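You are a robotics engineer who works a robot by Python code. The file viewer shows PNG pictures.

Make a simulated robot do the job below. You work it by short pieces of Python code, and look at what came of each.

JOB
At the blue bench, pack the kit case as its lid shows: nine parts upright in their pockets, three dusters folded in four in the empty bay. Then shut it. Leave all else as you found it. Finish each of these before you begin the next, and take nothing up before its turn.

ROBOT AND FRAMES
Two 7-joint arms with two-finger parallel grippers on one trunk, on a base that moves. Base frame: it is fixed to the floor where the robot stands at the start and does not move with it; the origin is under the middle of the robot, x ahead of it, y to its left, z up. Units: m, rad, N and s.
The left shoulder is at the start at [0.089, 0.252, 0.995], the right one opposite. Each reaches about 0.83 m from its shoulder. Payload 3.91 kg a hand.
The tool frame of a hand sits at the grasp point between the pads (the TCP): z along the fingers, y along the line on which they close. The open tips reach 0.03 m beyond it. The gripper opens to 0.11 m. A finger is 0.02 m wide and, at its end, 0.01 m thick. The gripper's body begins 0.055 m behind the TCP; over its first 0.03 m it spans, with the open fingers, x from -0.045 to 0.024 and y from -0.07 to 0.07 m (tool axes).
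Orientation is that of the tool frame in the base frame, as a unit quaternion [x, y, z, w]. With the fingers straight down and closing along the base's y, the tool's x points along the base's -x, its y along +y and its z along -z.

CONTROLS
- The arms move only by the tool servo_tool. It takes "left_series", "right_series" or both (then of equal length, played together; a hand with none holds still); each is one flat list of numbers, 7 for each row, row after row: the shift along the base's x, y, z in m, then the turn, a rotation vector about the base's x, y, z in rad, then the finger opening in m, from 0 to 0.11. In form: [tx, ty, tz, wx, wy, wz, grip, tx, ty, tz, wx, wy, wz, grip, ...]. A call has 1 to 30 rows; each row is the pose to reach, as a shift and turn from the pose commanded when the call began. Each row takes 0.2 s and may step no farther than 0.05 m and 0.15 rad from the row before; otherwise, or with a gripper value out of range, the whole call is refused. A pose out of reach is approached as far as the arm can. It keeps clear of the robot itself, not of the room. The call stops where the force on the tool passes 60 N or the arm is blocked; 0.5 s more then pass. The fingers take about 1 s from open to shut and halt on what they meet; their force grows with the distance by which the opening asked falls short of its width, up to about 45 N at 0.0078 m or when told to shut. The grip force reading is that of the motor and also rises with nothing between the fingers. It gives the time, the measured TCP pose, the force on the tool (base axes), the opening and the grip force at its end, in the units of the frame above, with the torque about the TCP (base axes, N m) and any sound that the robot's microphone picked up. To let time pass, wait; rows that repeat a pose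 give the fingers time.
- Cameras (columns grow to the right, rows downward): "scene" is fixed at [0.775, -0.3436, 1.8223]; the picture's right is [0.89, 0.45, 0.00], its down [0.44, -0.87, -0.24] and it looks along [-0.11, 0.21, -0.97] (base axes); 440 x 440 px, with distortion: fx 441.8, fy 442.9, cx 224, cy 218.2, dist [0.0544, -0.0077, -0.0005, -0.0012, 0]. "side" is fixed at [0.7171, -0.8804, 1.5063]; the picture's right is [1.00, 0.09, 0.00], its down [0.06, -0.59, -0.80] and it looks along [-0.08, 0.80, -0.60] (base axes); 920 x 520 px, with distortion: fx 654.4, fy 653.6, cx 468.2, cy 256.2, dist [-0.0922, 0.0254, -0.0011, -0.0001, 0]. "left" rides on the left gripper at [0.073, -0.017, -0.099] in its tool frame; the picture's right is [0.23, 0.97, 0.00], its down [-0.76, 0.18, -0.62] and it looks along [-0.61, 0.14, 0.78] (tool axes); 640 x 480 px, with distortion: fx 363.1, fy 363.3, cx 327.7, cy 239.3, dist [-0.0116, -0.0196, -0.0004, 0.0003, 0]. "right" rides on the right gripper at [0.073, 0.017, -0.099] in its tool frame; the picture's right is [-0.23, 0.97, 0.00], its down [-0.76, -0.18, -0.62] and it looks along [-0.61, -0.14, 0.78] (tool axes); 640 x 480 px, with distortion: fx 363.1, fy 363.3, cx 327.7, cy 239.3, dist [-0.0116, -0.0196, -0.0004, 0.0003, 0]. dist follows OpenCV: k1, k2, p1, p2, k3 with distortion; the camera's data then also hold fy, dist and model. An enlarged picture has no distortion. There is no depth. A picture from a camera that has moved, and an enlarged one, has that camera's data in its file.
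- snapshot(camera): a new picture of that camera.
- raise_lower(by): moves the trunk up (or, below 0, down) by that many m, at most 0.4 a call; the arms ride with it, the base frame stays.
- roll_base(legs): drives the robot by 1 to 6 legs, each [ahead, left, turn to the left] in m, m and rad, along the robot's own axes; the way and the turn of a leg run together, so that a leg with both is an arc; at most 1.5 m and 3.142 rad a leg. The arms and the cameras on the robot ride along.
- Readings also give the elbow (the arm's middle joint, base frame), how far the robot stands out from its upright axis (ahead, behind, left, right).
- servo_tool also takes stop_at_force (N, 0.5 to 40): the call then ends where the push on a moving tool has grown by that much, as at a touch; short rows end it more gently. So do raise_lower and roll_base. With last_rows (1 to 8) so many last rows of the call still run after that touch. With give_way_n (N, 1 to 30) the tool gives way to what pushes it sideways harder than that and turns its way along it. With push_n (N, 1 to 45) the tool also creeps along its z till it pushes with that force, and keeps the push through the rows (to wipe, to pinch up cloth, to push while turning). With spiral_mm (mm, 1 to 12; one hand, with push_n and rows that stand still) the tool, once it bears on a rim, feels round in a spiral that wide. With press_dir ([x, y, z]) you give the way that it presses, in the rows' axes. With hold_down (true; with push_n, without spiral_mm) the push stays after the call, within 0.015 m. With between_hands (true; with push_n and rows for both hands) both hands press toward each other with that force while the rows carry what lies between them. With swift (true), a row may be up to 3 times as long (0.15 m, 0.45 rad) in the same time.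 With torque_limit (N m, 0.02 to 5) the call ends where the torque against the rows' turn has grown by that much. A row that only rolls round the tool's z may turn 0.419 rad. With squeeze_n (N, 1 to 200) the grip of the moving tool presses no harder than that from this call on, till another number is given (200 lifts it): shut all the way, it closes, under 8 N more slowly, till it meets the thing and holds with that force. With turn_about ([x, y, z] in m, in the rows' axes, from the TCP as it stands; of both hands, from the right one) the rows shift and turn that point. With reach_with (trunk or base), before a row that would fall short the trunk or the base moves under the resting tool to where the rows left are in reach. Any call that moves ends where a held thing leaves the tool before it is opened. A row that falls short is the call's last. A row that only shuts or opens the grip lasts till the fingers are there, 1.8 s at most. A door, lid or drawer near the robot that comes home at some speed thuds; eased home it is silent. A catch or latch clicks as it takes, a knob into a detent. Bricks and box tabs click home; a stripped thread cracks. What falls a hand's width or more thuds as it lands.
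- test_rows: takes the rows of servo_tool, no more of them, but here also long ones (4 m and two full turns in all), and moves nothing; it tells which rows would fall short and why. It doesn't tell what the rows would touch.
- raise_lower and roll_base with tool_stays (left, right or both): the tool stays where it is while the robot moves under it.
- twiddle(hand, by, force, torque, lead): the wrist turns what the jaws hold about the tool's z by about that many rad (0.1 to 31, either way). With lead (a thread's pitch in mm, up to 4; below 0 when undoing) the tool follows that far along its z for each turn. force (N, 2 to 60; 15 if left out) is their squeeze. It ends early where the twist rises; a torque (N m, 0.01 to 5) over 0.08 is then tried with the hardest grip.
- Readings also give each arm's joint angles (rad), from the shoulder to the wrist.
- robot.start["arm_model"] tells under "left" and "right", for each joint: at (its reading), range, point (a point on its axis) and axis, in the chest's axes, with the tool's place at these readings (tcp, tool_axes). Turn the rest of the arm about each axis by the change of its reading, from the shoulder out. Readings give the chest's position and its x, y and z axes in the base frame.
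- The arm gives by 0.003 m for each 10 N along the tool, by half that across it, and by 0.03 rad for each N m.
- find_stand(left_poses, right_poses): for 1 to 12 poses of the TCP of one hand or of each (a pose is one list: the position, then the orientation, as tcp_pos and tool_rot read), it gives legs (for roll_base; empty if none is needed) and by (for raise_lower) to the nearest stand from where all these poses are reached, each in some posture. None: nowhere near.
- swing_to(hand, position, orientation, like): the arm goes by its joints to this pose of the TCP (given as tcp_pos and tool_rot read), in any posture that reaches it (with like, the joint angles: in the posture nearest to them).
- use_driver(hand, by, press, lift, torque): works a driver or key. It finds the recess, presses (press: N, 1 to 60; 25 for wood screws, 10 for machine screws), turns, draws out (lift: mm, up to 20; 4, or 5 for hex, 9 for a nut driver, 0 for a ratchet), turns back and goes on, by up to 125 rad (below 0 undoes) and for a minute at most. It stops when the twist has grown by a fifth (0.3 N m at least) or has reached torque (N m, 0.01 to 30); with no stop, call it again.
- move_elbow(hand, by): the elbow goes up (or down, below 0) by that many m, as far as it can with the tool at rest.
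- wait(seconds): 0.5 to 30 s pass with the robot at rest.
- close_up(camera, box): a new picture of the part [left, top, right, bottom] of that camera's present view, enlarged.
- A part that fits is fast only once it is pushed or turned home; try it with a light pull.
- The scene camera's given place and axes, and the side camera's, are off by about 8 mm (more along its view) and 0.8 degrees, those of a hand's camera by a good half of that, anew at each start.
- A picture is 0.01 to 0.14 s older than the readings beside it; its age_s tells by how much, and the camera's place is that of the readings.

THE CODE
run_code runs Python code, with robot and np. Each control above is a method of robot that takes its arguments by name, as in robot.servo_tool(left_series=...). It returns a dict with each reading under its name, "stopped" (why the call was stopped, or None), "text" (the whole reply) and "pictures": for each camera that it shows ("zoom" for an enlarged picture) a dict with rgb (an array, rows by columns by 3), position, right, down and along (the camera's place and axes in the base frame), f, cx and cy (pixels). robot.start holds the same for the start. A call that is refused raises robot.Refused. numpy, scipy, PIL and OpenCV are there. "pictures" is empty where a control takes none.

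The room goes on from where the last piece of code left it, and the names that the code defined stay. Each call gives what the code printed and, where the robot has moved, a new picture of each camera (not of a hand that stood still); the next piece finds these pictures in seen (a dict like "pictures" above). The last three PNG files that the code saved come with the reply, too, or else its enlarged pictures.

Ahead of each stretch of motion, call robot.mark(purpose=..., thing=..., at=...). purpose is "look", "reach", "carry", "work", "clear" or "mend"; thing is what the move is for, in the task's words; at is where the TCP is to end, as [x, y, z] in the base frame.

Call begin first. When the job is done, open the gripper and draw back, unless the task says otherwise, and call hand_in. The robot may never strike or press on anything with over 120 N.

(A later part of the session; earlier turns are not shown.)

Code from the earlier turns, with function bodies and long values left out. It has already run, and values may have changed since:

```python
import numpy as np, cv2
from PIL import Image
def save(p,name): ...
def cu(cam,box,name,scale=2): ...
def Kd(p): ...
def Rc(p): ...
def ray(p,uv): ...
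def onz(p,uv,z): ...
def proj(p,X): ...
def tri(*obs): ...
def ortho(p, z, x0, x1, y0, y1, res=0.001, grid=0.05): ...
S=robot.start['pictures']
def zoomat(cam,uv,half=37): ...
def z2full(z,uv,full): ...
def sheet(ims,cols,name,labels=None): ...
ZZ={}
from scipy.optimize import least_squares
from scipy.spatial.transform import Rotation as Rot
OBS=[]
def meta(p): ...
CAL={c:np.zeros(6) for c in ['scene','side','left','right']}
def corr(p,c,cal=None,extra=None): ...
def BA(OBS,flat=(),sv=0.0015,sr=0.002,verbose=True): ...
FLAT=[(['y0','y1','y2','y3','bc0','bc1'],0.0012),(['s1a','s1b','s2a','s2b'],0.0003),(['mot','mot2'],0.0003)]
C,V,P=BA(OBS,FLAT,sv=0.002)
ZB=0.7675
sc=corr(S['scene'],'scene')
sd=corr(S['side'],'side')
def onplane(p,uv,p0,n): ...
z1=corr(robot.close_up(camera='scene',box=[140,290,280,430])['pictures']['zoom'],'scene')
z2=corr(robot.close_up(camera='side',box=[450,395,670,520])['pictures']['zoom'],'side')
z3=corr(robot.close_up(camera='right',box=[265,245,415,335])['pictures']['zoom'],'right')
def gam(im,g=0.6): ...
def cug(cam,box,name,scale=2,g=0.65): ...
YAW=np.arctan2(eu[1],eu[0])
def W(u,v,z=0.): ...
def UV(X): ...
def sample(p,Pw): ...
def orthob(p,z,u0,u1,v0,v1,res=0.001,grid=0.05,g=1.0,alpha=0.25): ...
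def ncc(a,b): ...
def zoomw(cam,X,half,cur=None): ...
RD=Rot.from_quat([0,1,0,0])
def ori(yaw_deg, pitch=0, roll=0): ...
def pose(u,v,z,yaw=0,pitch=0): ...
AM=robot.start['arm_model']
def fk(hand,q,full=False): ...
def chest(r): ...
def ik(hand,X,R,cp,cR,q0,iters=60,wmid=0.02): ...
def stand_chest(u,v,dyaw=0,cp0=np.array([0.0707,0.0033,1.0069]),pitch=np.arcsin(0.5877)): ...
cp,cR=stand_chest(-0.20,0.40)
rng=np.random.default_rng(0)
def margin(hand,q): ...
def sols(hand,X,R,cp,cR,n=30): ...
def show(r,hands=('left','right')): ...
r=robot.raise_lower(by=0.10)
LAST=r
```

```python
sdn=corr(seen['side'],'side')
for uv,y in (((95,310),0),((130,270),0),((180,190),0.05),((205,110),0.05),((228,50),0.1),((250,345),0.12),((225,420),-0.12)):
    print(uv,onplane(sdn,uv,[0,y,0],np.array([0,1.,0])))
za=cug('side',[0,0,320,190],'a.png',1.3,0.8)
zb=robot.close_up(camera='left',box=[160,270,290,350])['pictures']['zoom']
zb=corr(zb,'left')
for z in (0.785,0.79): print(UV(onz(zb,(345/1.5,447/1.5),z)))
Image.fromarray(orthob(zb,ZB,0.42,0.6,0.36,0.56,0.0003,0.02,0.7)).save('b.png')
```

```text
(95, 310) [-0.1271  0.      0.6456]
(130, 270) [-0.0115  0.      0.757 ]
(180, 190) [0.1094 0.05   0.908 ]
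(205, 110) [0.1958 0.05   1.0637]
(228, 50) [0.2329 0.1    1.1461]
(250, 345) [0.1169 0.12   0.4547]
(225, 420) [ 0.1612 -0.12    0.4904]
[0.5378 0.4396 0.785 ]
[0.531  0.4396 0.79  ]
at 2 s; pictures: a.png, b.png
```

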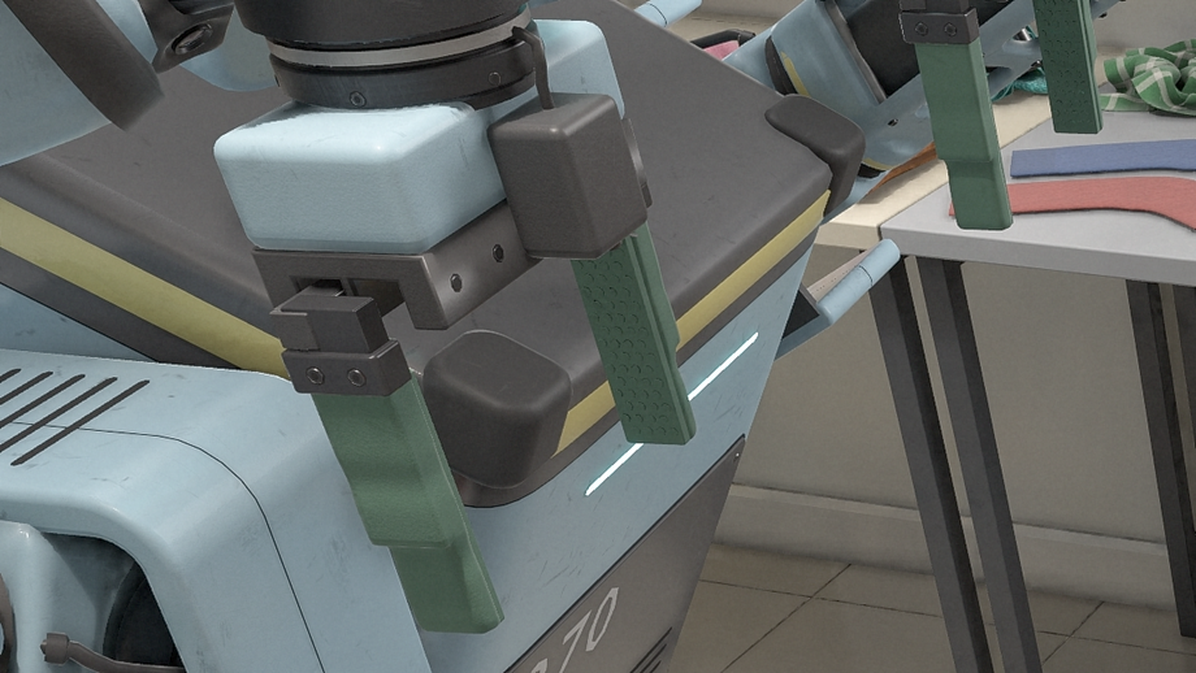

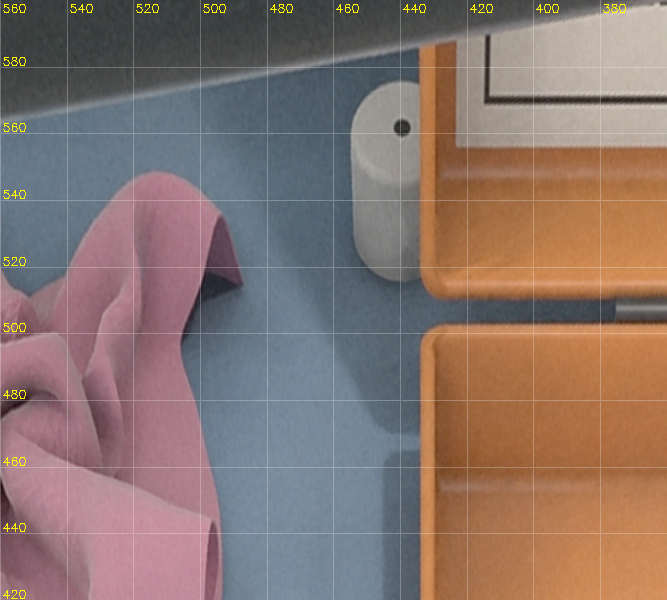

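```python
CH=dict(cp0=np.array([0.0537,0,1.1001]),pitch=np.arcsin(0.507))
POCK=dict(SL=(.4070,.1958),B=(.4072,.1368),SR=(.4070,.0778),ML=(.3530,.1960),BAT=(.3530,.1370),MR=(.3530,.0777),VL=(.2988,.1960),BZ=(.2988,.1370),VR=(.2988,.0777))
for su,sv_ in ((-0.18,0.42),(-0.18,0.47)):
    cp,cR=stand_chest(su,sv_,0,**CH); print(su,sv_)
    for nm,(u,v,z,yaw) in dict(srv=(.205,.05,.81,-121),s1=(.181,.153,.81,-88),mot=(.166,.234,.81,-90),board=(.123,.344,.81,-79),s2=(.206,.484,.81,-48),pSR=(.407,.078,.815,-90),pSL=(.407,.196,.815,-90),pV=(.299,.078,.815,-90),bat=(.354,.613,.83,-28)).items():
        q,e,er,pts=ik('right',W(u,v,z),ori(yaw),cp,cR,[2.2,0.7,-1.6,1.7,-1.5,1.4,-0.7])
        print('  ',nm,np.round(q,2),round(e,4),round(er,3),np.round(UV(pts[3]),2),round(margin('right',q),2))
```

```text
-0.18 0.42
   srv [ 1.79  1.38 -1.54  2.19 -1.78  1.39 -0.2 ] 0.0 0.0 [-0.02 -0.15  1.06] 0.32
   s1 [ 1.85  1.14 -1.63  2.35 -1.85  1.44 -0.38] 0.0 0.0 [ 0.05 -0.12  1.05] 0.17
   mot [ 1.92  0.88 -1.72  2.37 -1.86  1.46 -0.05] 0.0 0.0 [ 0.12 -0.07  1.04] 0.14
   board [ 2.    0.45 -1.82  2.34 -1.84  1.43  0.16] 0.0 0.0 [0.2  0.05 1.05] 0.17
   s2 [ 2.03  0.05 -1.77  1.76 -1.68  1.39 -0.58] 0.0 0.0 [0.22 0.18 1.06] 0.45
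   pSR [ 1.97  0.83 -1.62  1.39 -1.63  1.41 -1.01] 0.0 0.0 [ 0.13 -0.06  1.06] 0.6
   pSL [ 2.    0.63 -1.66  1.43 -1.63  1.41 -0.76] 0.0 0.0 [ 0.18 -0.    1.06] 0.6
   pV [ 1.91  1.1  -1.59  1.88 -1.71  1.42 -0.78] 0.0 0.0 [ 0.06 -0.12  1.06] 0.59
   bat [ 1.96 -0.4  -1.61  0.41 -1.65  1.48 -1.67] 0.1089 0.166 [0.18 0.33 1.05] 0.0
-0.18 0.47
   srv [ 1.76  1.47 -1.51  2.11 -1.74  1.35 -0.37] 0.0 0.0 [-0.05 -0.11  1.07] 0.4
   s1 [ 1.8   1.3  -1.57  2.32 -1.83  1.42 -0.56] 0.0 0.0 [ 0.   -0.09  1.05] 0.19
   mot [ 1.87  1.06 -1.67  2.4  -1.87  1.46 -0.21] 0.0 0.0 [ 0.07 -0.06  1.04] 0.12
   board [ 1.96  0.64 -1.8   2.43 -1.88  1.46  0.06] 0.0 0.0 [0.17 0.04 1.04] 0.08
   s2 [ 2.03  0.2  -1.78  1.9  -1.71  1.39 -0.58] 0.0 0.0 [0.22 0.18 1.06] 0.6
   pSR [ 1.96  0.9  -1.6   1.33 -1.62  1.41 -1.13] 0.0 0.0 [ 0.12 -0.02  1.06] 0.6
   pSL [ 1.99  0.72 -1.64  1.43 -1.64  1.41 -0.86] 0.0 0.0 [0.16 0.02 1.06] 0.6
   pV [ 1.89  1.19 -1.56  1.82 -1.7   1.41 -0.93] 0.0 0.0 [ 0.04 -0.08  1.06] 0.6
   bat [ 2.   -0.32 -1.67  0.8  -1.6   1.46 -1.53] 0.0 0.0 [0.2  0.35 1.06] 0.08
at 2 s; pictures: none, as the robot has not moved
```

```python
def leg_to(r,u,v,dyaw=0):
    x,y,h=r['robot x, y, heading']; T=W(u,v); th=YAW+np.radians(dyaw)-h
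    d=Rot.from_euler('z',-h).apply([T[0]-x,T[1]-y,0])[:2]
    if abs(th)>1e-4:
        M=np.array([[np.sin(th),-(1-np.cos(th))],[1-np.cos(th),np.sin(th)]])/th; d=np.linalg.solve(M,d)
    return [float(d[0]),float(d[1]),float(th)]
VIEWS={}
def keep(tag,cams=('left','right')):
    for c in cams:
        VIEWS[(tag,c)]=robot.snapshot(camera=c)['pictures'][c]
keep('v1')
leg=leg_to(LAST,-0.19,0.42); print(leg)
r=robot.roll_base(legs=[leg]); LAST=r; show(r); print(r['robot x, y, heading'],UV(r['robot x, y, heading'][:2]+[0]),r['chest position'])
```

```text
[0.29596968067851626, -0.005746202458088795, -0.17890139674028013]
t=4.2 stopped=None
  left uvz [ 171.6  409.4 1223.6] ypr [-0.7  0.  -0.3] w 0.1099 gf 0.2 F [-0.3, 0.2, -0.1] q [ 2.63  0.12 -1.16  1.51 -1.02  2.01 -1.52] el [0.16 0.68 1.27]
  right uvz [ 132.1   87.3 1231.4] ypr [-0.4  0.3  0.6] w 0.1099 gf 0.1 F [-0.1, -0.1, 0.1] q [ 0.48  2.21  0.76  1.88 -0.7   1.88 -2.41] el [-0.1  -0.09  1.3 ]
[0.2898, -0.0343, -0.186] [-0.196   0.4201  0.    ] [0.3459, -0.0445, 1.1004]
at 4 s; pictures: scene, right, left, side
```

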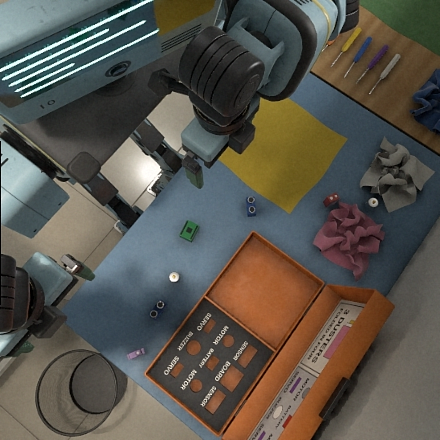

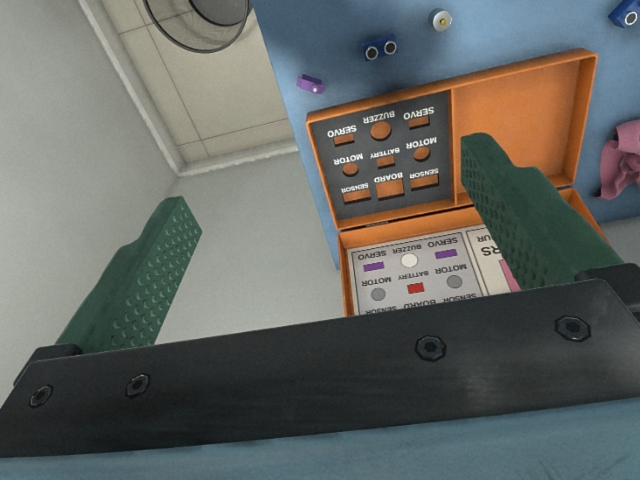

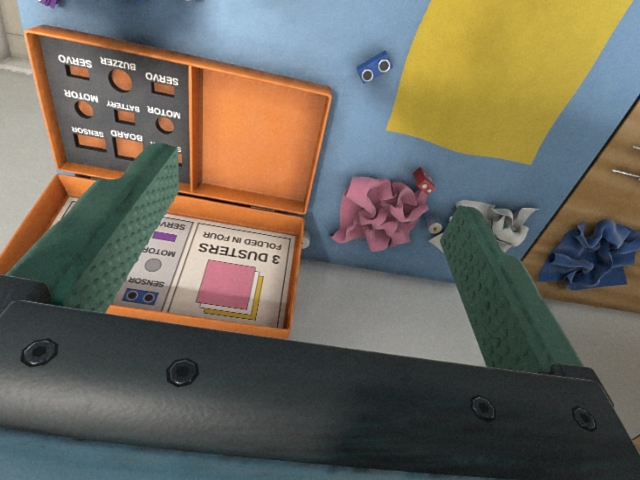

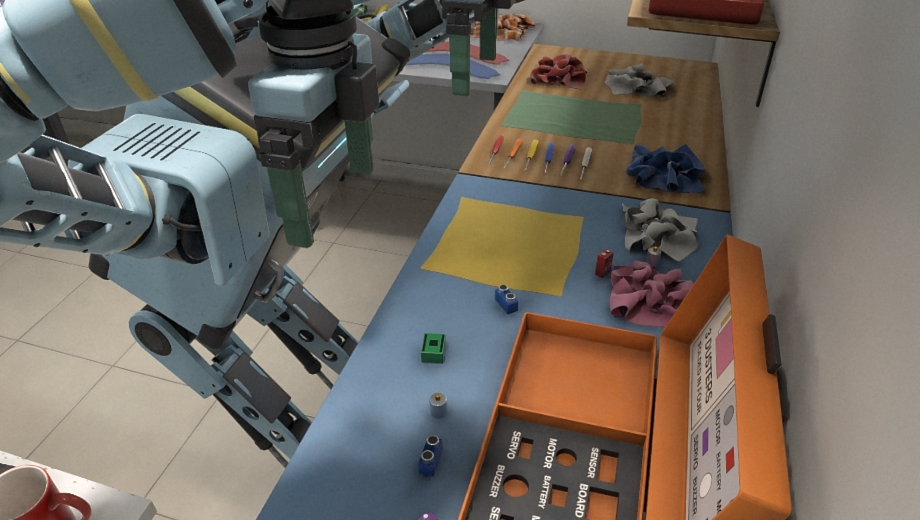

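```python
keep('v2')
z=robot.close_up(camera='left',box=[110,205,320,345])['pictures']['zoom']
Image.fromarray(z['rgb'][::-1,::-1]).resize((1280,960),Image.LANCZOS).save('a.png')
z=robot.close_up(camera='right',box=[320,190,520,330])['pictures']['zoom']
Image.fromarray(z['rgb'][::-1,::-1]).resize((960,720),Image.LANCZOS).save('b.png')
```

```text
at 4 s; pictures: a.png, b.png
```

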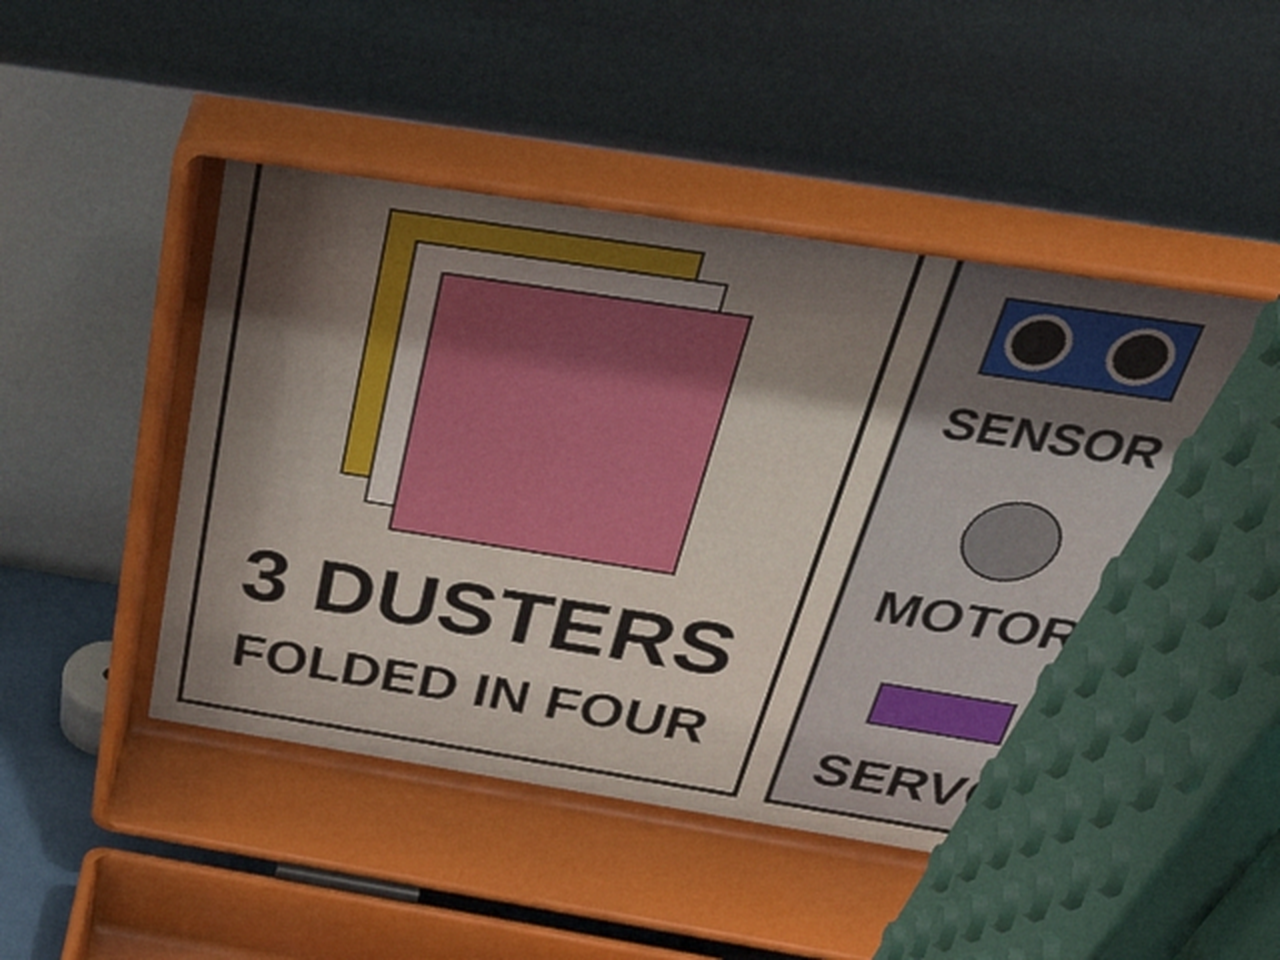

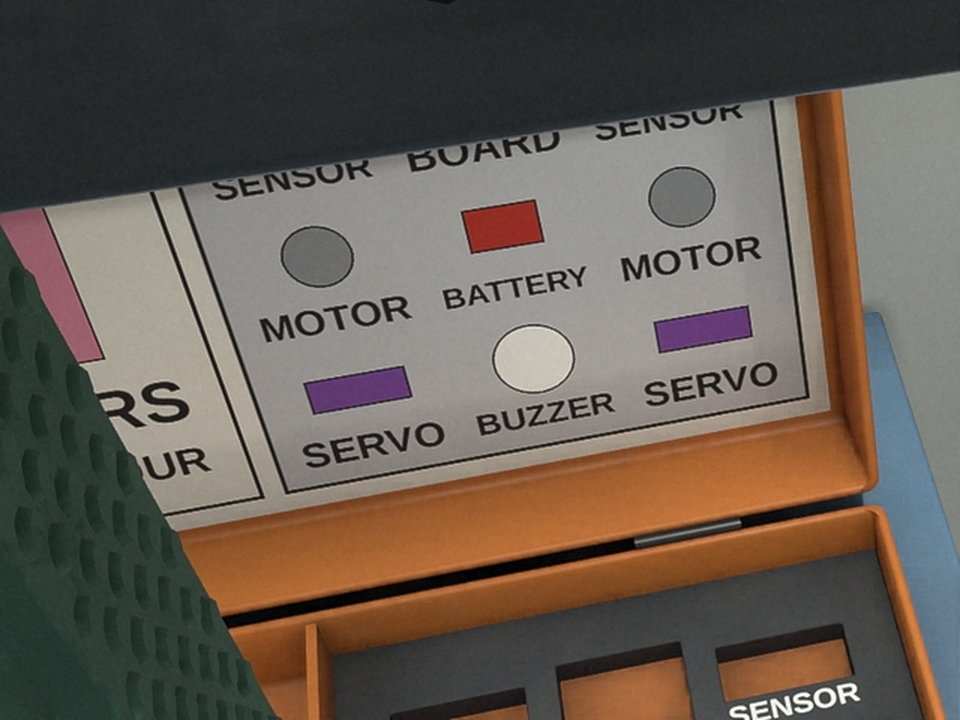

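```python
rc=corr(VIEWS[('v2','right')],'right')
print('wall corner',UV(onz(rc,(178,170),0)),UV(onz(rc,(100,5),0)))
cp,cR=chest(LAST)
Xh=W(.205,.0495,.89); Rh=ori(-121.4)
qg,e,er,pts=ik('right',Xh,Rh,cp,cR,[1.8,1.38,-1.54,2.19,-1.78,1.39,-0.2]); print(qg,e)
q0=np.array(LAST['right_joint angles'])
for f in np.linspace(0,1,9):
    x,T,pts,_=fk('right',q0+(qg-q0)*f,True); print(round(f,2),UV(cp+cR@x),UV(cp+cR@pts[3]),UV(cp+cR@pts[5]),(cR@T)[:,2])
```

```text
wall corner [ 0.6046 -0.6429  0.    ] [ 0.0175 -0.6065  0.    ]
[ 1.9194  1.3556 -1.402   2.1788 -1.609   1.5843 -0.2139] 1.939188863430927e-16
0.0 [0.1323 0.0871 1.2313] [-0.0948 -0.0882  1.303 ] [0.1314 0.0854 1.4212] [ 0.0063  0.0081 -0.9999]
0.12 [0.1351 0.0278 1.1995] [-0.1245 -0.1124  1.2723] [0.1276 0.022  1.3892] [ 0.0446  0.0233 -0.9987]
0.25 [ 0.136  -0.0179  1.1559] [-0.1432 -0.1329  1.2349] [ 0.1259 -0.0294  1.3452] [ 0.0634  0.0507 -0.9967]
0.38 [ 0.1399 -0.0449  1.1038] [-0.1494 -0.1487  1.1944] [ 0.1304 -0.0628  1.2927] [ 0.0662  0.0839 -0.9942]
0.5 [ 0.1489 -0.0517  1.0491] [-0.1429 -0.1595  1.1551] [ 0.1422 -0.0747  1.2375] [ 0.0562  0.1132 -0.992 ]
0.62 [ 0.1626 -0.0402  0.9974] [-0.125  -0.165   1.1207] [ 0.1599 -0.0652  1.1857] [ 0.0377  0.1273 -0.9911]
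0.75 [ 0.1784 -0.015   0.9528] [-0.0977 -0.1653  1.0948] [ 0.1793 -0.0373  1.1415] [ 0.0167  0.1165 -0.993 ]
0.88 [0.1933 0.0173 0.9171] [-0.0644 -0.1608  1.0797] [0.1956 0.0034 1.1066] [ 0.0014  0.0746 -0.9972]
1.0 [0.205  0.0494 0.89  ] [-0.0287 -0.1521  1.0769] [0.2051 0.0495 1.0799] [-0. -0. -1.]
at 4 s; pictures: none, as the robot has not moved
```

```python
def fl(x): return [float(a) for a in x]
robot.mark(purpose='reach',thing='servo',at=fl(W(.205,.0495,.812)))
r=robot.swing_to(hand='right',position=fl(Xh),orientation=fl(Rh.as_quat()),like=fl(qg)); LAST=r; show(r,['right'])
keep('v3',['right'])
```

```text
t=8.8 stopped=None
  right uvz [205.8  49.2 889.9] ypr [-121.3   -0.1    0. ] w 0.1099 gf 0.2 F [-0.3, -0.4, 0.0] q [ 1.9   1.35 -1.37  2.18 -1.61  1.59 -0.22] el [-0.03 -0.15  1.07]
at 9 s; pictures: scene, right, side
```

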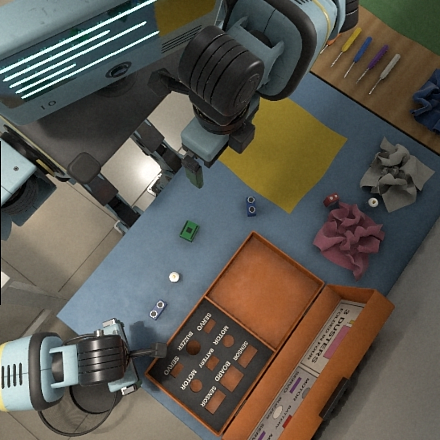

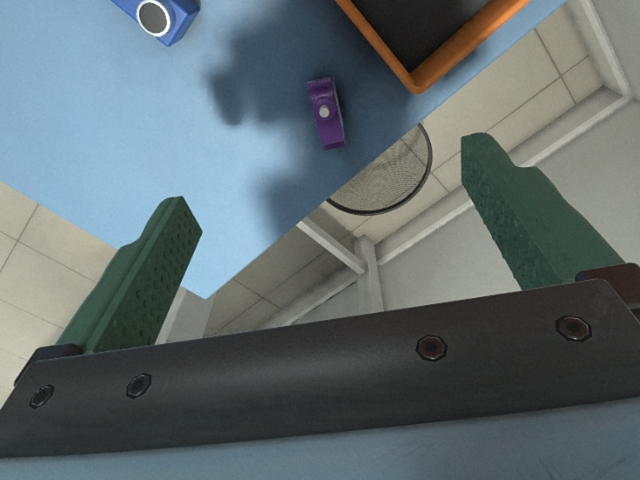

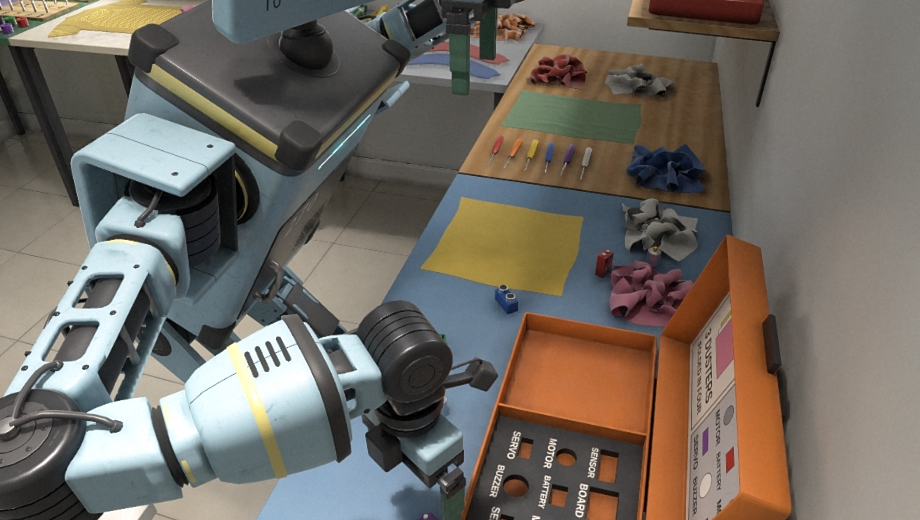

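```python
ZF=0.7825
PATCH={}
def addpatch(n,p,X,hu,hv,res=0.00025):
    q=UV(X); im=orthob(p,q[2],q[0]-hu,q[0]+hu,q[1]-hv,q[1]+hv,res,0)
    PATCH[n]=dict(X=np.array(X),hu=hu,hv=hv,im=im,res=res)
def gray(im,ch=None):
    g=im.astype(np.float32).mean(2) if ch is None else im[...,ch].astype(np.float32)
    g=np.log(g+10); return cv2.GaussianBlur(g,(0,0),1.5)
def match(n,p,srch=0.008,X=None):
    T=PATCH[n]; q=UV(T['X'] if X is None else X); res=T['res']
    im=orthob(p,q[2],q[0]-T['hu']-srch,q[0]+T['hu']+srch,q[1]-T['hv']-srch,q[1]+T['hv']+srch,res,0)
    m=cv2.matchTemplate(gray(im,T.get('ch')),gray(T['im'],T.get('ch')),cv2.TM_CCOEFF_NORMED)
    i,j=np.unravel_index(np.argmax(m),m.shape)
    if i in(0,m.shape[0]-1) or j in (0,m.shape[1]-1): return None,0
    di=0.5*(m[i-1,j]-m[i+1,j])/(m[i-1,j]-2*m[i,j]+m[i+1,j]); dj=0.5*(m[i,j-1]-m[i,j+1])/(m[i,j-1]-2*m[i,j]+m[i,j+1])
    s=round(srch/res); k=int(s)
    sub=im[i:i+T['im'].shape[0],j:j+T['im'].shape[1]]
    if (sub.sum(2)==0).mean()>0.01: return None,0
    return W(q[0]-(i+di-s)*res,q[1]-(j+dj-s)*res,q[2]),float(m[i,j])
# reference patches from the start scene zoom z1 (foam labels) 
labs={'tSL':(.388,.196),'tB':(.3815,.137),'tSR':(.388,.0778),'tML':(.332,.196),'tBAT':(.335,.137),'tMR':(.332,.0778),'tVL':(.283,.196),'tBZ':(.275,.137),'tVR':(.283,.0778)}
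for n,(u,v) in labs.items():
    addpatch(n+'a',z1,W(u,v+.013,ZF),0.0055,0.013); addpatch(n+'b',z1,W(u,v-.013,ZF),0.0055,0.013)
for k in PATCH: PATCH[k]['ch']=2
zs={n:zoomw('scene',P[n],37) for n in ('s1a','s2a','chip','y3','y2')}
for n,zn in (('s1a','s1a'),('s1b','s1a'),('s2a','s2a'),('s2b','s2a')): addpatch(n,corr(ZZ[(zn,'scene')][0],'scene'),P[n],0.0085,0.0085); PATCH[n]['ch']=0
addpatch('chip',corr(ZZ[('chip','scene')][0],'scene'),P['chip'],0.012,0.012); PATCH['chip']['ch']=1
addpatch('srv',corr(ZZ[('srv','scene')][0],'scene'),P['srv'],0.004,0.004); PATCH['srv']['ch']=1
for n in ('y0','y1','y2','y3'): addpatch(n,corr(ZZ[(n,'scene')][0],'scene'),P[n],0.012,0.012); PATCH[n]['ch']=2
def addview(tag,cam,raw,names=None,th=0.75,sig=None,srch=0.008,extra=None,verbose=True):
    p=corr(raw,cam,extra=extra); out=[]
    for n in (names or PATCH):
        X,s=match(n,p,srch)
        if X is None or s<th: continue
        uv=proj(p,X)[0]
        OBS.append((n,cam,cam+tag,meta(raw),uv,sig or max(0.35/raw['f'],0.0005))); out.append((n,np.round(UV(X)-UV(PATCH[n]['X']),4)[:2]*1000,round(s,2)))
    if verbose: print(tag,cam,len(out),' '.join('%s(%.1f,%.1f;%.2f)'%(n,d[0],d[1],s) for n,d,s in out))
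    return out
def uncorr(p,cam):
    q=dict(p); s=S[cam]
    for k in('position','right','down','along'): q[k]=s[k]
    return q
tl=[k for k in PATCH if k[0]=='t']
addview('0','scene',uncorr(z1,'scene'),tl); addview('0','side',uncorr(z2,'side'),tl); addview('0','right',uncorr(z3,'right'),tl)
for (tag,c),raw in VIEWS.items(): addview(tag,c,raw,th=0.7)
```

```text
0 scene 18 tSLa(0.0,0.0;1.00) tSLb(0.0,-0.0;1.00) tBa(-0.0,0.0;1.00) tBb(-0.0,-0.0;1.00) tSRa(-0.0,0.0;1.00) tSRb(-0.0,-0.0;1.00) tMLa(0.0,0.0;1.00) tMLb(0.0,-0.0;1.00) tBATa(-0.0,0.0;1.00) tBATb(-0.0,0.0;1.00) tMRa(0.0,0.0;1.00) tMRb(0.0,-0.0;1.00) tVLa(0.0,0.0;1.00) tVLb(0.0,-0.0;1.00) tBZa(-0.0,0.0;1.00) tBZb(-0.0,-0.0;1.00) tVRa(0.0,0.0;1.00) tVRb(0.0,0.0;1.00)
0 side 12 tSLa(0.0,-0.0;0.97) tSLb(-0.0,-0.0;0.97) tBa(-0.0,0.0;0.98) tBb(-0.1,0.1;0.98) tMLa(0.1,0.1;0.96) tMLb(0.1,0.1;0.97) tBATa(0.0,0.1;0.96) tBATb(0.0,0.2;0.96) tVLa(0.1,0.2;0.96) tVLb(0.1,0.3;0.97) tBZa(0.1,0.3;0.97) tBZb(0.1,0.3;0.97)
0 right 12 tMLa(-0.7,0.9;0.96) tMLb(-0.8,0.9;0.97) tBATa(-1.0,0.9;0.96) tBATb(-1.1,0.9;0.95) tMRa(-1.3,1.0;0.98) tMRb(-1.4,1.1;0.97) tVLa(-0.5,0.7;0.97) tVLb(-0.5,0.7;0.98) tBZa(-0.6,0.7;0.80) tBZb(-0.7,0.7;0.81) tVRa(-1.0,0.8;0.98) tVRb(-1.1,0.9;0.98)
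v1 left 4 chip(1.9,-1.9;0.96) y0(1.3,0.2;0.97) y2(-2.2,-3.3;0.94) y3(-0.5,0.1;0.95)
v1 right 2 srv(-1.7,-1.0;0.81) y0(-1.6,3.3;0.98)
v2 left 17 tBa(4.0,-2.8;0.72) tBb(4.1,-2.8;0.72) tMLa(4.2,-2.7;0.71) tMLb(4.2,-2.9;0.74) tBATa(4.1,-2.9;0.70) tMRa(4.2,-3.0;0.75) tMRb(4.3,-3.0;0.78) tVLa(4.2,-2.8;0.73) tVLb(4.3,-2.9;0.76) tBZa(4.2,-2.8;0.74) tBZb(4.2,-2.9;0.74) tVRa(4.2,-3.0;0.71) tVRb(4.3,-3.0;0.80) s2a(3.9,-2.4;0.76) s2b(3.7,-2.2;0.77) y2(2.6,-2.3;0.96) y3(2.8,-0.9;0.98)
v2 right 11 tMLa(1.8,-0.6;0.72) tMLb(1.7,-0.6;0.72) tMRa(1.3,-1.0;0.71) tMRb(1.2,-1.2;0.76) tVLa(1.6,-0.6;0.73) tVLb(1.6,-0.7;0.76) tBZa(1.4,-0.9;0.73) tBZb(1.3,-1.0;0.71) tVRb(1.3,-1.1;0.77) s2b(1.3,2.8;0.81) srv(1.0,-1.7;0.83)
v3 right 1 srv(2.7,1.3;0.86)
at 9 s; pictures: 102_zoom.png, 103_zoom.png, 104_zoom.png
```

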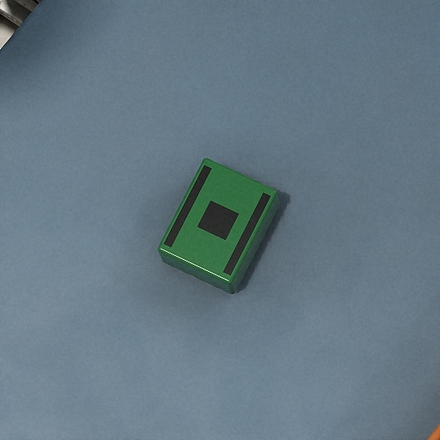

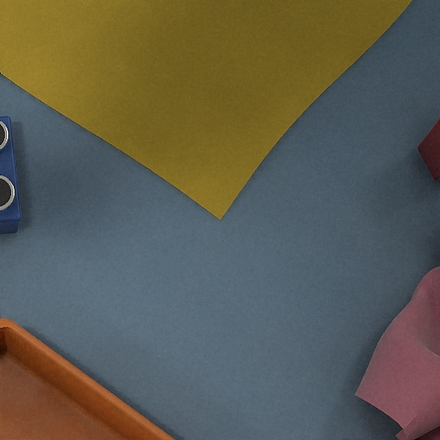

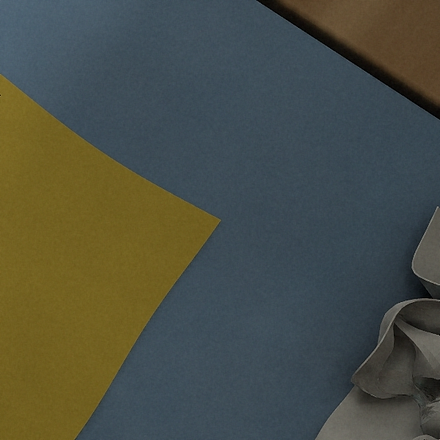

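```python
FLAT.append((tl,0.0001))
C,V,P2=BA(OBS,FLAT,sv=0.002,sr=0.003); CAL.update(C)
print({k:np.round(v*1000,1) for k,v in V.items()})
print({n:np.round(UV(p)*1000,1) for n,p in P2.items() if n in('srv','s1a','chip','tBATa','y0','y2','bc0','bc1')})
def tool(r,h): return np.array(r[h+'_tcp_pos']),Rot.from_quat(r[h+'_tool_rot'])
def fingerzoom(h,r,sgn,w=None):
    X,R=tool(r,h); w=r[h+'_gripper_width'] if w is None else w
    raw=robot.snapshot(camera=h)['pictures'][h]
    uv=proj(corr(raw,h),X+R.apply([0,sgn*w/2,0.02]))[0]
    z=robot.close_up(camera=h,box=[float(uv[0]-60),float(uv[1]-45),float(uv[0]+60),float(uv[1]+45)])['pictures']['zoom']
    im=gam(z['rgb'],0.6).copy(); zc=corr(z,h)
    pts=[[x,sgn*(w/2+t),zz] for zz in(0.03,0.0) for x in(-.01,.01) for t in(0,0.01)]
    q=proj(zc,X+R.apply(pts))
    for a,b in((0,1),(0,2),(1,3),(2,3),(0,4),(2,6),(3,7)):
        cv2.line(im,tuple(np.round(q[a]).astype(int).tolist()),tuple(np.round(q[b]).astype(int).tolist()),(255,0,0),1)
    return im,z
fz={}
ims=[]
for h in('right','left'):
    for s in(-1,1):
        im,z=fingerzoom(h,LAST,s); ims.append(im); fz[(h,s)]=z
sheet(ims,2,'a.png');
```

```text
cost 20.299901767771477 n 117 rms sig 0.312725336582933
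scene [-0.0024  0.0025 -0.0139  0.0189  0.0042 -0.0019]
side [-0.0007  0.0032  0.0012 -0.0096 -0.0027  0.0004]
left [ 0.0014 -0.0011 -0.0012 -0.0046  0.0032  0.0021]
right [ 0.0028  0.0016  0.0023 -0.0052 -0.0053 -0.0024]
  worst ('y3', 'left', 'leftv2') [-0.8496  0.2159]
  worst ('y2', 'left', 'leftv1') [0.5124 0.9932]
  worst ('s2b', 'side', 'side0') [ 0.4199 -0.8169]
  worst ('y0', 'left', 'leftv1') [-0.3948 -0.6261]
  worst ('chip', 'scene', 'scene0') [-0.7153  0.4206]
{'left0': array([ 1.1,  0.3, -0.4, -0.6,  0.6,  0.4]), 'leftv1': array([-1.2, -0.8,  0.8,  1.3, -1.8,  0.4]), 'leftv2': array([-0.4,  1.1, -0.4,  0.9, -0.2, -0.6]), 'right0': array([ 0.1, -0.1,  0.9, -1. ,  0. , -2.1]), 'rightv1': array([ 0.8, -0. , -0.4, -0.9, -0.7,  0.7]), 'rightv2': array([-0.1,  0.8, -0.6, -0.5, -0.2,  0.8]), 'rightv3': array([-0.1, -0.6,  0.1, -0.3,  0.1,  0.1])}
{'bc0': array([  1.9,  -1.6, 765.5]), 'bc1': array([  1. , 890.5, 765.2]), 'chip': array([126. , 343.2, 788.6]), 's1a': array([183.3, 164.2, 794.8]), 'srv': array([210.9,  53.2, 799.8]), 'tBATa': array([338.4, 148.9, 781.3]), 'y0': array([ 34.5, 539.3, 766.8]), 'y2': array([298.5, 790.5, 765.5])}
at 9 s; pictures: a.png
```

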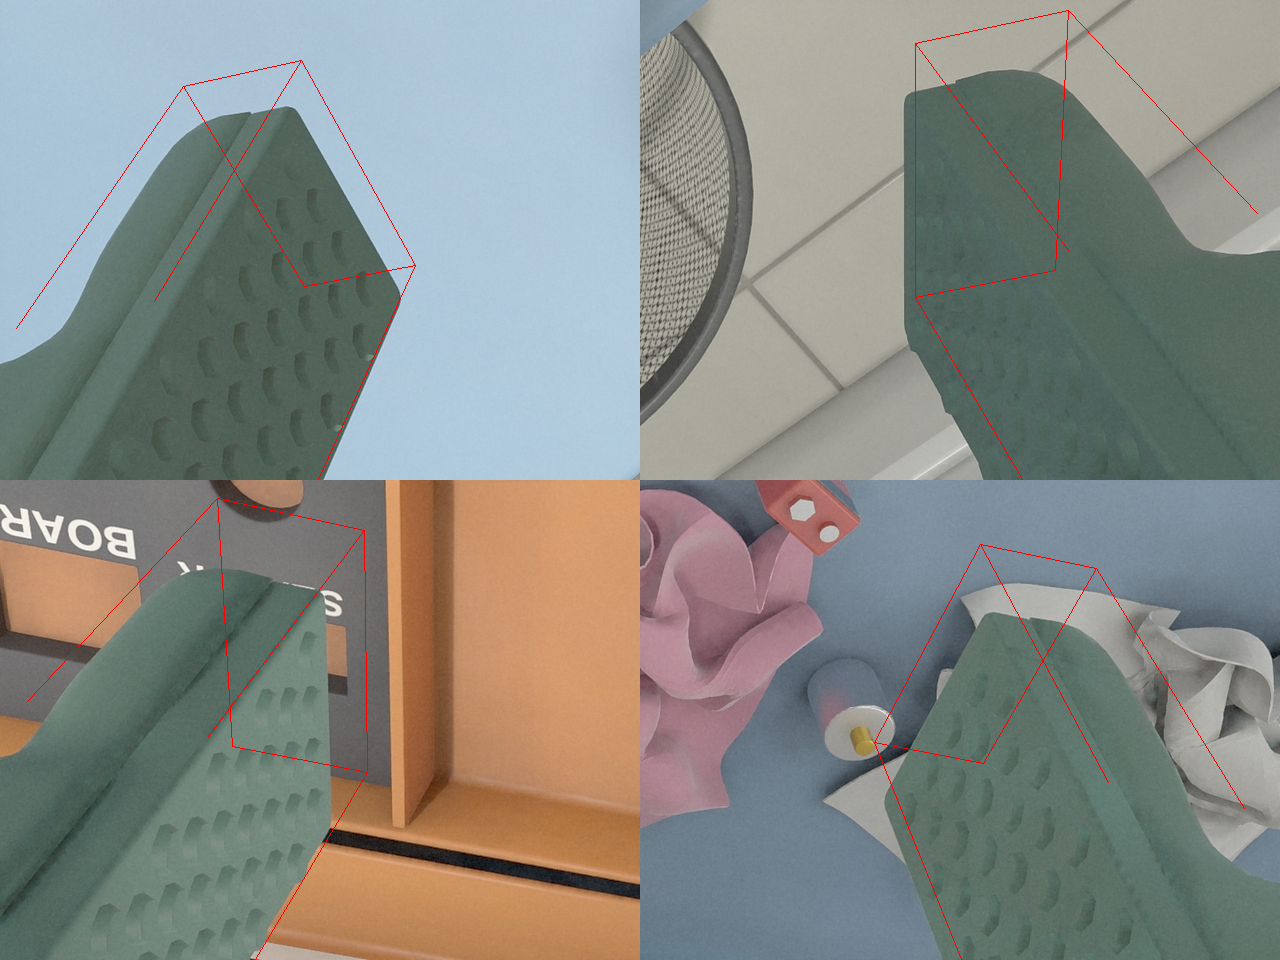

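```python
fc={('right',-1):[(294,106),(402,298)],('right',1):[(264,94),(264,335)],('left',-1):[(327,111),(332,353)],('left',1):[(347,131),(243,323)]}
def tipfit(h,r):
    X,R=tool(r,h)
    def res(x):
        out=[]
        for s in(-1,1):
            zc=corr(fz[(h,s)],h)
            pts=np.array([[x[0]+x[3]/2,x[1]+s*0.055,x[2]],[x[0]-x[3]/2,x[1]+s*0.055,x[2]]])
            out.append((proj(zc,X+R.apply(pts))-np.array(fc[(h,s)])).ravel())
        return np.concatenate(out)
    s=least_squares(res,[0,0,0.026,0.02],x_scale=0.001); return s.x,s.fun
RF=LAST
for h in('right','left'): print(h,tipfit(h,RF))
keepC=dict(CAL)
for h in('right','left'):
    CAL[h]=np.zeros(6); print('nominal',h,tipfit(h,RF))
CAL.update(keepC)
```

```text
right (array([-0.0022, -0.0013,  0.0281,  0.0192]), array([-0.8407, -0.374 ,  0.8803,  0.3389, -0.5408,  0.6821,  0.6137,
       -0.6847]))
left (array([-0.0016, -0.0005,  0.0232,  0.0195]), array([-0.7038,  1.6708,  0.5822, -1.0048,  1.3013, -1.3435, -1.2021,
        0.5498]))
nominal right (array([ 0.0014, -0.0024,  0.0278,  0.0192]), array([-0.275 ,  0.9133,  0.9389,  2.2325, -0.7953, -0.6033,  0.2855,
       -2.2523]))
nominal left (array([-0.0032, -0.0022,  0.0239,  0.0195]), array([-0.2923,  0.2871,  0.739 , -2.5479,  0.8064,  0.0931, -1.3339,
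        2.3575]))
at 9 s; pictures: none, as the robot has not moved
```

```python
FOBS=[]
for (h,s),uvs in fc.items():
    X,R=tool(RF,h); z=fz[(h,s)]
    for sx,uv in zip((1,-1),uvs):
        n=np.array([(uv[0]-z['cx'])/z['f'],(uv[1]-z['cy'])/z['f']])
        FOBS.append((h,Rc(z)@R.as_matrix(),R.inv().apply(np.array(z['position'])-X),sx,s*0.055,n))
ZT=0.026
def BA(OBS,flat=(),sv=0.002,sr=0.003,verbose=True):
    global ZT
    names=sorted({o[0] for o in OBS}); cams=['scene','side','left','right']
    views=sorted({o[2] for o in OBS if o[1] in('left','right')})
    ni={n:i for i,n in enumerate(names)}; vi={v:i for i,v in enumerate(views)}
    P0=[]
    for n in names:
        ob=[(corr(o[3],o[1]),o[4]) for o in OBS if o[0]==n]
        P0.append(tri(*ob)[0] if len(ob)>1 else onz(ob[0][0],ob[0][1],0.8))
    nrm=[]
    for o in OBS:
        K,d=Kd(o[3]); nrm.append(cv2.undistortPointsIter(np.array(o[4],float).reshape(1,1,2),K,d,None,None,(3,50,1e-9))[0,0])
    nrm=np.array(nrm); pos=np.array([o[3]['position'] for o in OBS],float); RR=np.array([Rc(o[3]) for o in OBS])
    ci=np.array([cams.index(o[1]) for o in OBS]); pi=np.array([ni[o[0]] for o in OBS]); vv=np.array([vi.get(o[2],len(views)) for o in OBS]); sg=np.array([o[5] for o in OBS])
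    sig=np.array([[.006,.006,.012,.009,.009,.009]]*2+[[.003,.003,.004,.005,.005,.005]]*2)
    nv=len(views)
    def un(x): return x[:24].reshape(4,6),x[26:26+6*nv].reshape(nv,6),x[26+6*nv:].reshape(-1,3)
    def res(x,full=False):
        C,V,P=un(x); V1=np.vstack([V,np.zeros(6)])
        d=P[pi]-pos-V1[vv,:3]
        d=Rot.from_rotvec(-V1[vv,3:]).apply(d)
        Y=np.einsum('nij,nj->ni',RR,d)-C[ci,:3]
        Y=Rot.from_rotvec(-C[ci,3:]).apply(Y)
        e=(Y[:,:2]/Y[:,2:]-nrm)
        if full: return e,Y
        r=[(e/sg[:,None]).ravel(),(C/sig).ravel(),(V/np.array([sv]*3+[sr]*3)).ravel(),[(x[24]-0.027)/0.002]]
        for h,Rct,pc,sx,y,n in FOBS:
            c=C[cams.index(h)]; Yf=Rot.from_rotvec(-c[3:]).apply(Rct@(np.array([sx*x[25]/2,y,x[24]])-pc)-c[:3]); r.append((Yf[:2]/Yf[2]-n)/0.001)
        for g,s in flat:
            zz=np.array([P[ni[n],2] for n in g if n in ni])
            if len(zz)>1: r.append((zz-zz.mean())/s)
        return np.concatenate(r)
    x0=np.concatenate([np.concatenate([CAL[c] for c in cams]),[ZT,0.0193],np.zeros(6*nv),np.array(P0).ravel()])
    s=least_squares(res,x0,x_scale=0.001,loss='soft_l1',f_scale=2.5,max_nfev=60)
    C,V,P=un(s.x); e,Y=res(s.x,True); ZT=s.x[24]
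    if verbose:
        print('cost',s.cost,'n',len(OBS),'rms sig',np.sqrt(np.mean((e/sg[:,None])**2)),'tip',s.x[24:26])
        for c,v in zip(cams,C): print(c,v)
    return dict(zip(cams,C)),dict(zip(views,V)),dict(zip(names,P))
# more features in the present right view
raw=VIEWS[('v3','right')]
z=robot.close_up(camera='right',box=[270,65,390,155])['pictures']['zoom']; zsrv=z
addview('v3','right',z,['srv'])
C,V,P2=BA(OBS,FLAT); CAL.update(C)
print({k:np.round(v*1000,1) for k,v in V.items()})
print({n:np.round(UV(p)*1000,1) for n,p in P2.items() if n in('srv','s1a','chip','tBATa','y0','y2','bc0','bc1')})
ims=[orthob(corr(z,'right'),zz,.17,.25,.01,.09,0.0002,0.01,0.6) for zz in (P2['srv'][2],P2['srv'][2]-0.0068)]
sheet(ims+[gam(z['rgb'])],3,'a.png');
```

```text
v3 right 1 srv(3.3,-0.7;0.86)
cost 27.186521753613167 n 118 rms sig 0.31129349612552115 tip [0.0263 0.0193]
scene [-0.001   0.0009 -0.0152  0.0178  0.0028 -0.0021]
side [-0.0005  0.0039 -0.0006 -0.0101 -0.0034  0.0005]
left [ 0.0023 -0.0042  0.0003 -0.0048  0.003   0.0015]
right [ 0.0039  0.0008 -0.0006 -0.005  -0.0073 -0.0031]
{'left0': array([ 0.9,  0.9,  0.9, -0.6,  0.2,  0.2]), 'leftv1': array([-1.5, -0.5,  1.6,  1.9, -2.6,  0.4]), 'leftv2': array([-0.2,  1.5,  1.4,  0.4, -1. , -0.6]), 'right0': array([ 0.3, -0.7, -0.8, -0.7,  0.8, -1.8]), 'rightv1': array([ 1.2, -0. , -1.9, -1.4, -0.3,  0.5]), 'rightv2': array([ 0.8,  0.4, -2. , -1.7, -0.3,  0.9]), 'rightv3': array([-1.5, -1. ,  0.6, -0.5,  0.7, -0. ])}
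{'bc0': array([  0.4,  -2.8, 762.6]), 'bc1': array([ -0.3, 892.3, 762.4]), 'chip': array([125.2, 343.8, 785.8]), 's1a': array([182.8, 164.1, 792.1]), 'srv': array([210.5,  52.5, 797.3]), 'tBATa': array([338.4, 148.7, 778.6]), 'y0': array([ 33.3, 540.2, 764.1]), 'y2': array([298.2, 792.3, 762.7])}
at 9 s; pictures: a.png
```

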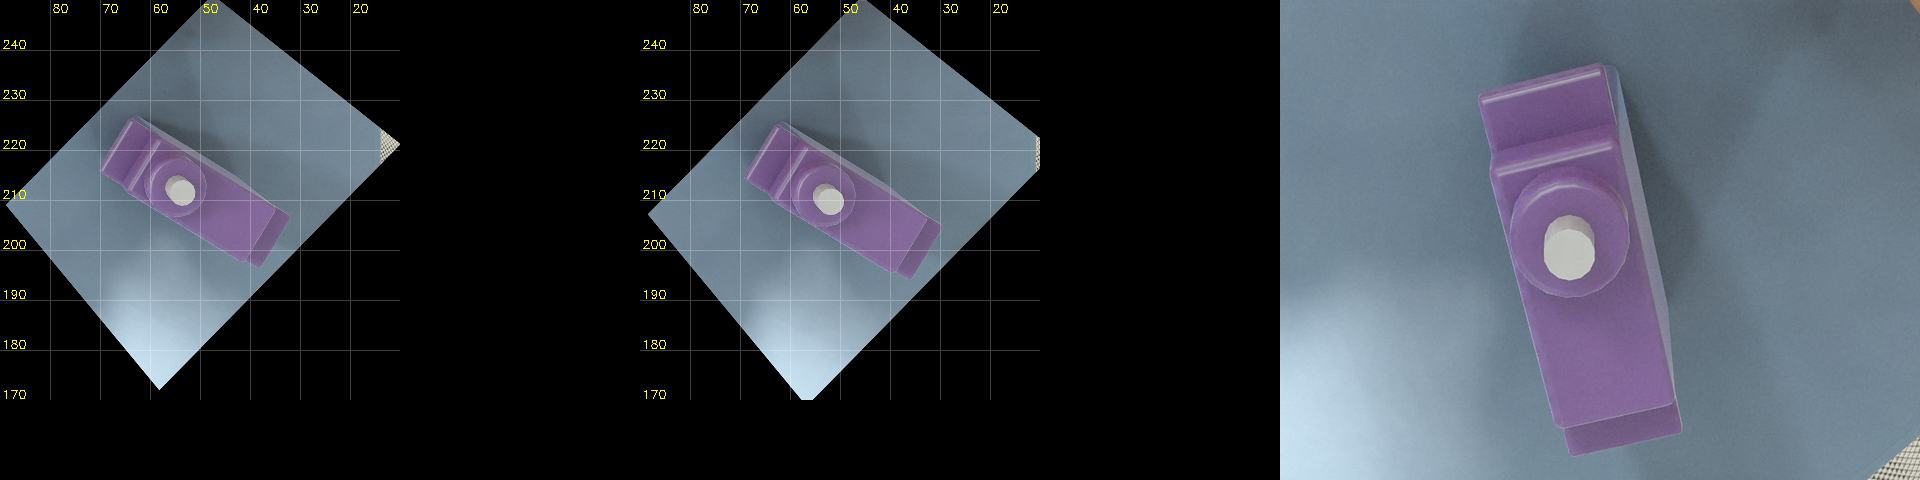

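```python
def calfrom(raw,cor):
    R=Rc(raw); return np.concatenate([R@(np.array(cor['position'])-raw['position']),Rot.from_matrix((Rc(cor)@np.linalg.inv(R)).T).as_rotvec()])
MAPCAL={'scene':calfrom(S['scene'],sc),'side':calfrom(S['side'],sd)}; print(MAPCAL)
CAL.update(MAPCAL)
from scipy.spatial.transform import Slerp
CMD={}
def sync(r,hands=('left','right')):
    for h in hands:
        X,R=tool(r,h); CMD[h]=[X,R,CMD[h][2] if h in CMD else 0.11]
sync(LAST); CMD['right']=[Xh.copy(),Rh,0.11]
def densify(start,wps,rnd=0.02):
    # wps: (pos,Rot,grip); returns dense arrays with rounded corners
    pts=[start]+list(wps); Ps=[];Qs=[];Gs=[]
    for a,b in zip(pts[:-1],pts[1:]):
        ang=(b[1]*a[1].inv()).magnitude(); d=np.linalg.norm(b[0]-a[0])
        n=max(2,int(max(d/0.001,ang/0.003))); t=np.arange(1,n+1)/n
        Ps.append(a[0]+t[:,None]*(b[0]-a[0])); Gs.append(a[2]+t*(b[2]-a[2]))
        Qs.append((Rot.from_rotvec(t[:,None]*(b[1]*a[1].inv()).as_rotvec())*a[1]).as_quat())
    Pp=np.vstack([[start[0]]]+Ps); Q=np.vstack([[start[1].as_quat()]]+Qs); G=np.concatenate([[start[2]]]+Gs)
    k=int(rnd/0.001)
    if k>0 and len(wps)>1:
        out=Pp.copy(); cs=np.vstack([np.zeros(3),np.cumsum(Pp,0)])
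        for i in range(len(Pp)):
            w=min(k,i,len(Pp)-1-i); out[i]=(cs[i+w+1]-cs[i-w])/(2*w+1)
        Pp=out
    return Pp,Q,G
def profile(L,n=None,ramp=(2,3)):
    # L in units of the largest step; gives fractions at each row
    for m in ([n] if n else range(1,200)):
        i=np.arange(m); v=np.minimum(1,np.minimum((i+1)/(ramp[0]+.5),(m-i)/(ramp[1]+.5)))
        if n or v.sum()>=L: return np.cumsum(v)/v.sum()
def plan(h,wps,v=0.045,w=0.14,rnd=0.02,n=None,ramp=(1,2),start=None):
    st=start or CMD[h]; Pp,Q,G=densify(st,wps,rnd); RQ=Rot.from_quat(Q)
    c=np.maximum(np.linalg.norm(np.diff(Pp,axis=0),axis=1)/v,(RQ[1:]*RQ[:-1].inv()).magnitude()/w)+1e-9
    s=np.concatenate([[0],np.cumsum(c)]); f=profile(s[-1],n,ramp); out=[]
    for x in f*s[-1]:
        t=np.interp(x,s,np.arange(len(s))); i=min(int(t),len(s)-2); a=t-i
        out.append([Pp[i]*(1-a)+Pp[i+1]*a,Rot.from_rotvec(a*(RQ[i+1]*RQ[i].inv()).as_rotvec())*RQ[i],float(G[i]*(1-a)+G[i+1]*a)])
    return out
def series(h,poses):
    X,R,_=CMD[h]; s=[]
    for p,r_,g in poses: s+=fl(p-X)+fl((r_*R.inv()).as_rotvec())+[float(np.clip(g,0,0.11))]
    return s
def test(**hp):
    n=max(len(p) for p in hp.values()); idx=np.unique(np.round(np.linspace(0,n-1,min(n,30))).astype(int))
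    r=robot.test_rows(**{h+'_series':series(h,[p[min(i,len(p)-1)] for i in idx]) for h,p in hp.items()}); return r['text']
def run(left=None,right=None,quiet=False,**kw):
    global LAST
    hp={h:list(p) for h,p in(('left',left),('right',right)) if p}
    n=max(len(p) for p in hp.values())
    for h in hp: hp[h]+= [hp[h][-1]]*(n-len(hp[h]))
    nch=-(-n//30); size=-(-n//nch)
    for i in range(0,n,size):
        r=robot.servo_tool(**{h+'_series':series(h,p[i:i+size]) for h,p in hp.items()},**kw); LAST=r
        for h,p in hp.items():
            e=p[min(i+size,n)-1]; X,R=tool(r,h)
            if r['stopped'] or 'push_n' in kw or 'give_way_n' in kw or np.linalg.norm(X-e[0])>0.006: CMD[h]=[X,R,e[2]]
            else: CMD[h]=[np.array(e[0]),e[1],e[2]]
        if r['stopped']: break
    if not quiet: show(r,list(hp))
    ex=[l for l in r['text'].split('\n') if not any(l.startswith(k) for k in('clock','left_','right_','trunk travel','robot x','stands out','chest '))]
    if ex and not quiet: print('   >',' | '.join(ex))
    return r
def go(h,wps,kw={},**pk): return run(**{h:plan(h,wps,**pk)},**kw)
def grip(h,g,**kw):
    X,R,_=CMD[h]; return run(**{h:[[X,R,g]]},**kw)
ZTIP=0.0263
srvc=np.array([.2090,.0478])
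r=go('right',[(W(*srvc,0.835),Rh,0.035)])
zs2=robot.close_up(camera='right',box=[270,90,410,195])['pictures']['zoom']
addview('v4','right',zs2,['srv'],th=0.6)
```

```text
{'scene': array([-0.0016, -0.0005, -0.0093,  0.0177,  0.0014, -0.0009]), 'side': array([-0.0022,  0.0019,  0.0059, -0.01  , -0.0034,  0.0019])}
t=9.8 stopped=None
  right uvz [208.7  47.8 834.4] ypr [-121.3   -0.     0. ] w 0.0353 gf 0.0 F [-0.1, -0.5, -0.1] q [ 1.78  1.34 -1.42  2.14 -1.72  1.47 -0.22] el [-0.03 -0.15  1.06]
   > right joints allow a turn about the tool's z of: [3.142, -2.793]
v4 right 1 srv(6.0,0.0;0.79)
at 10 s; pictures: scene, right, side, 115_zoom.png
```

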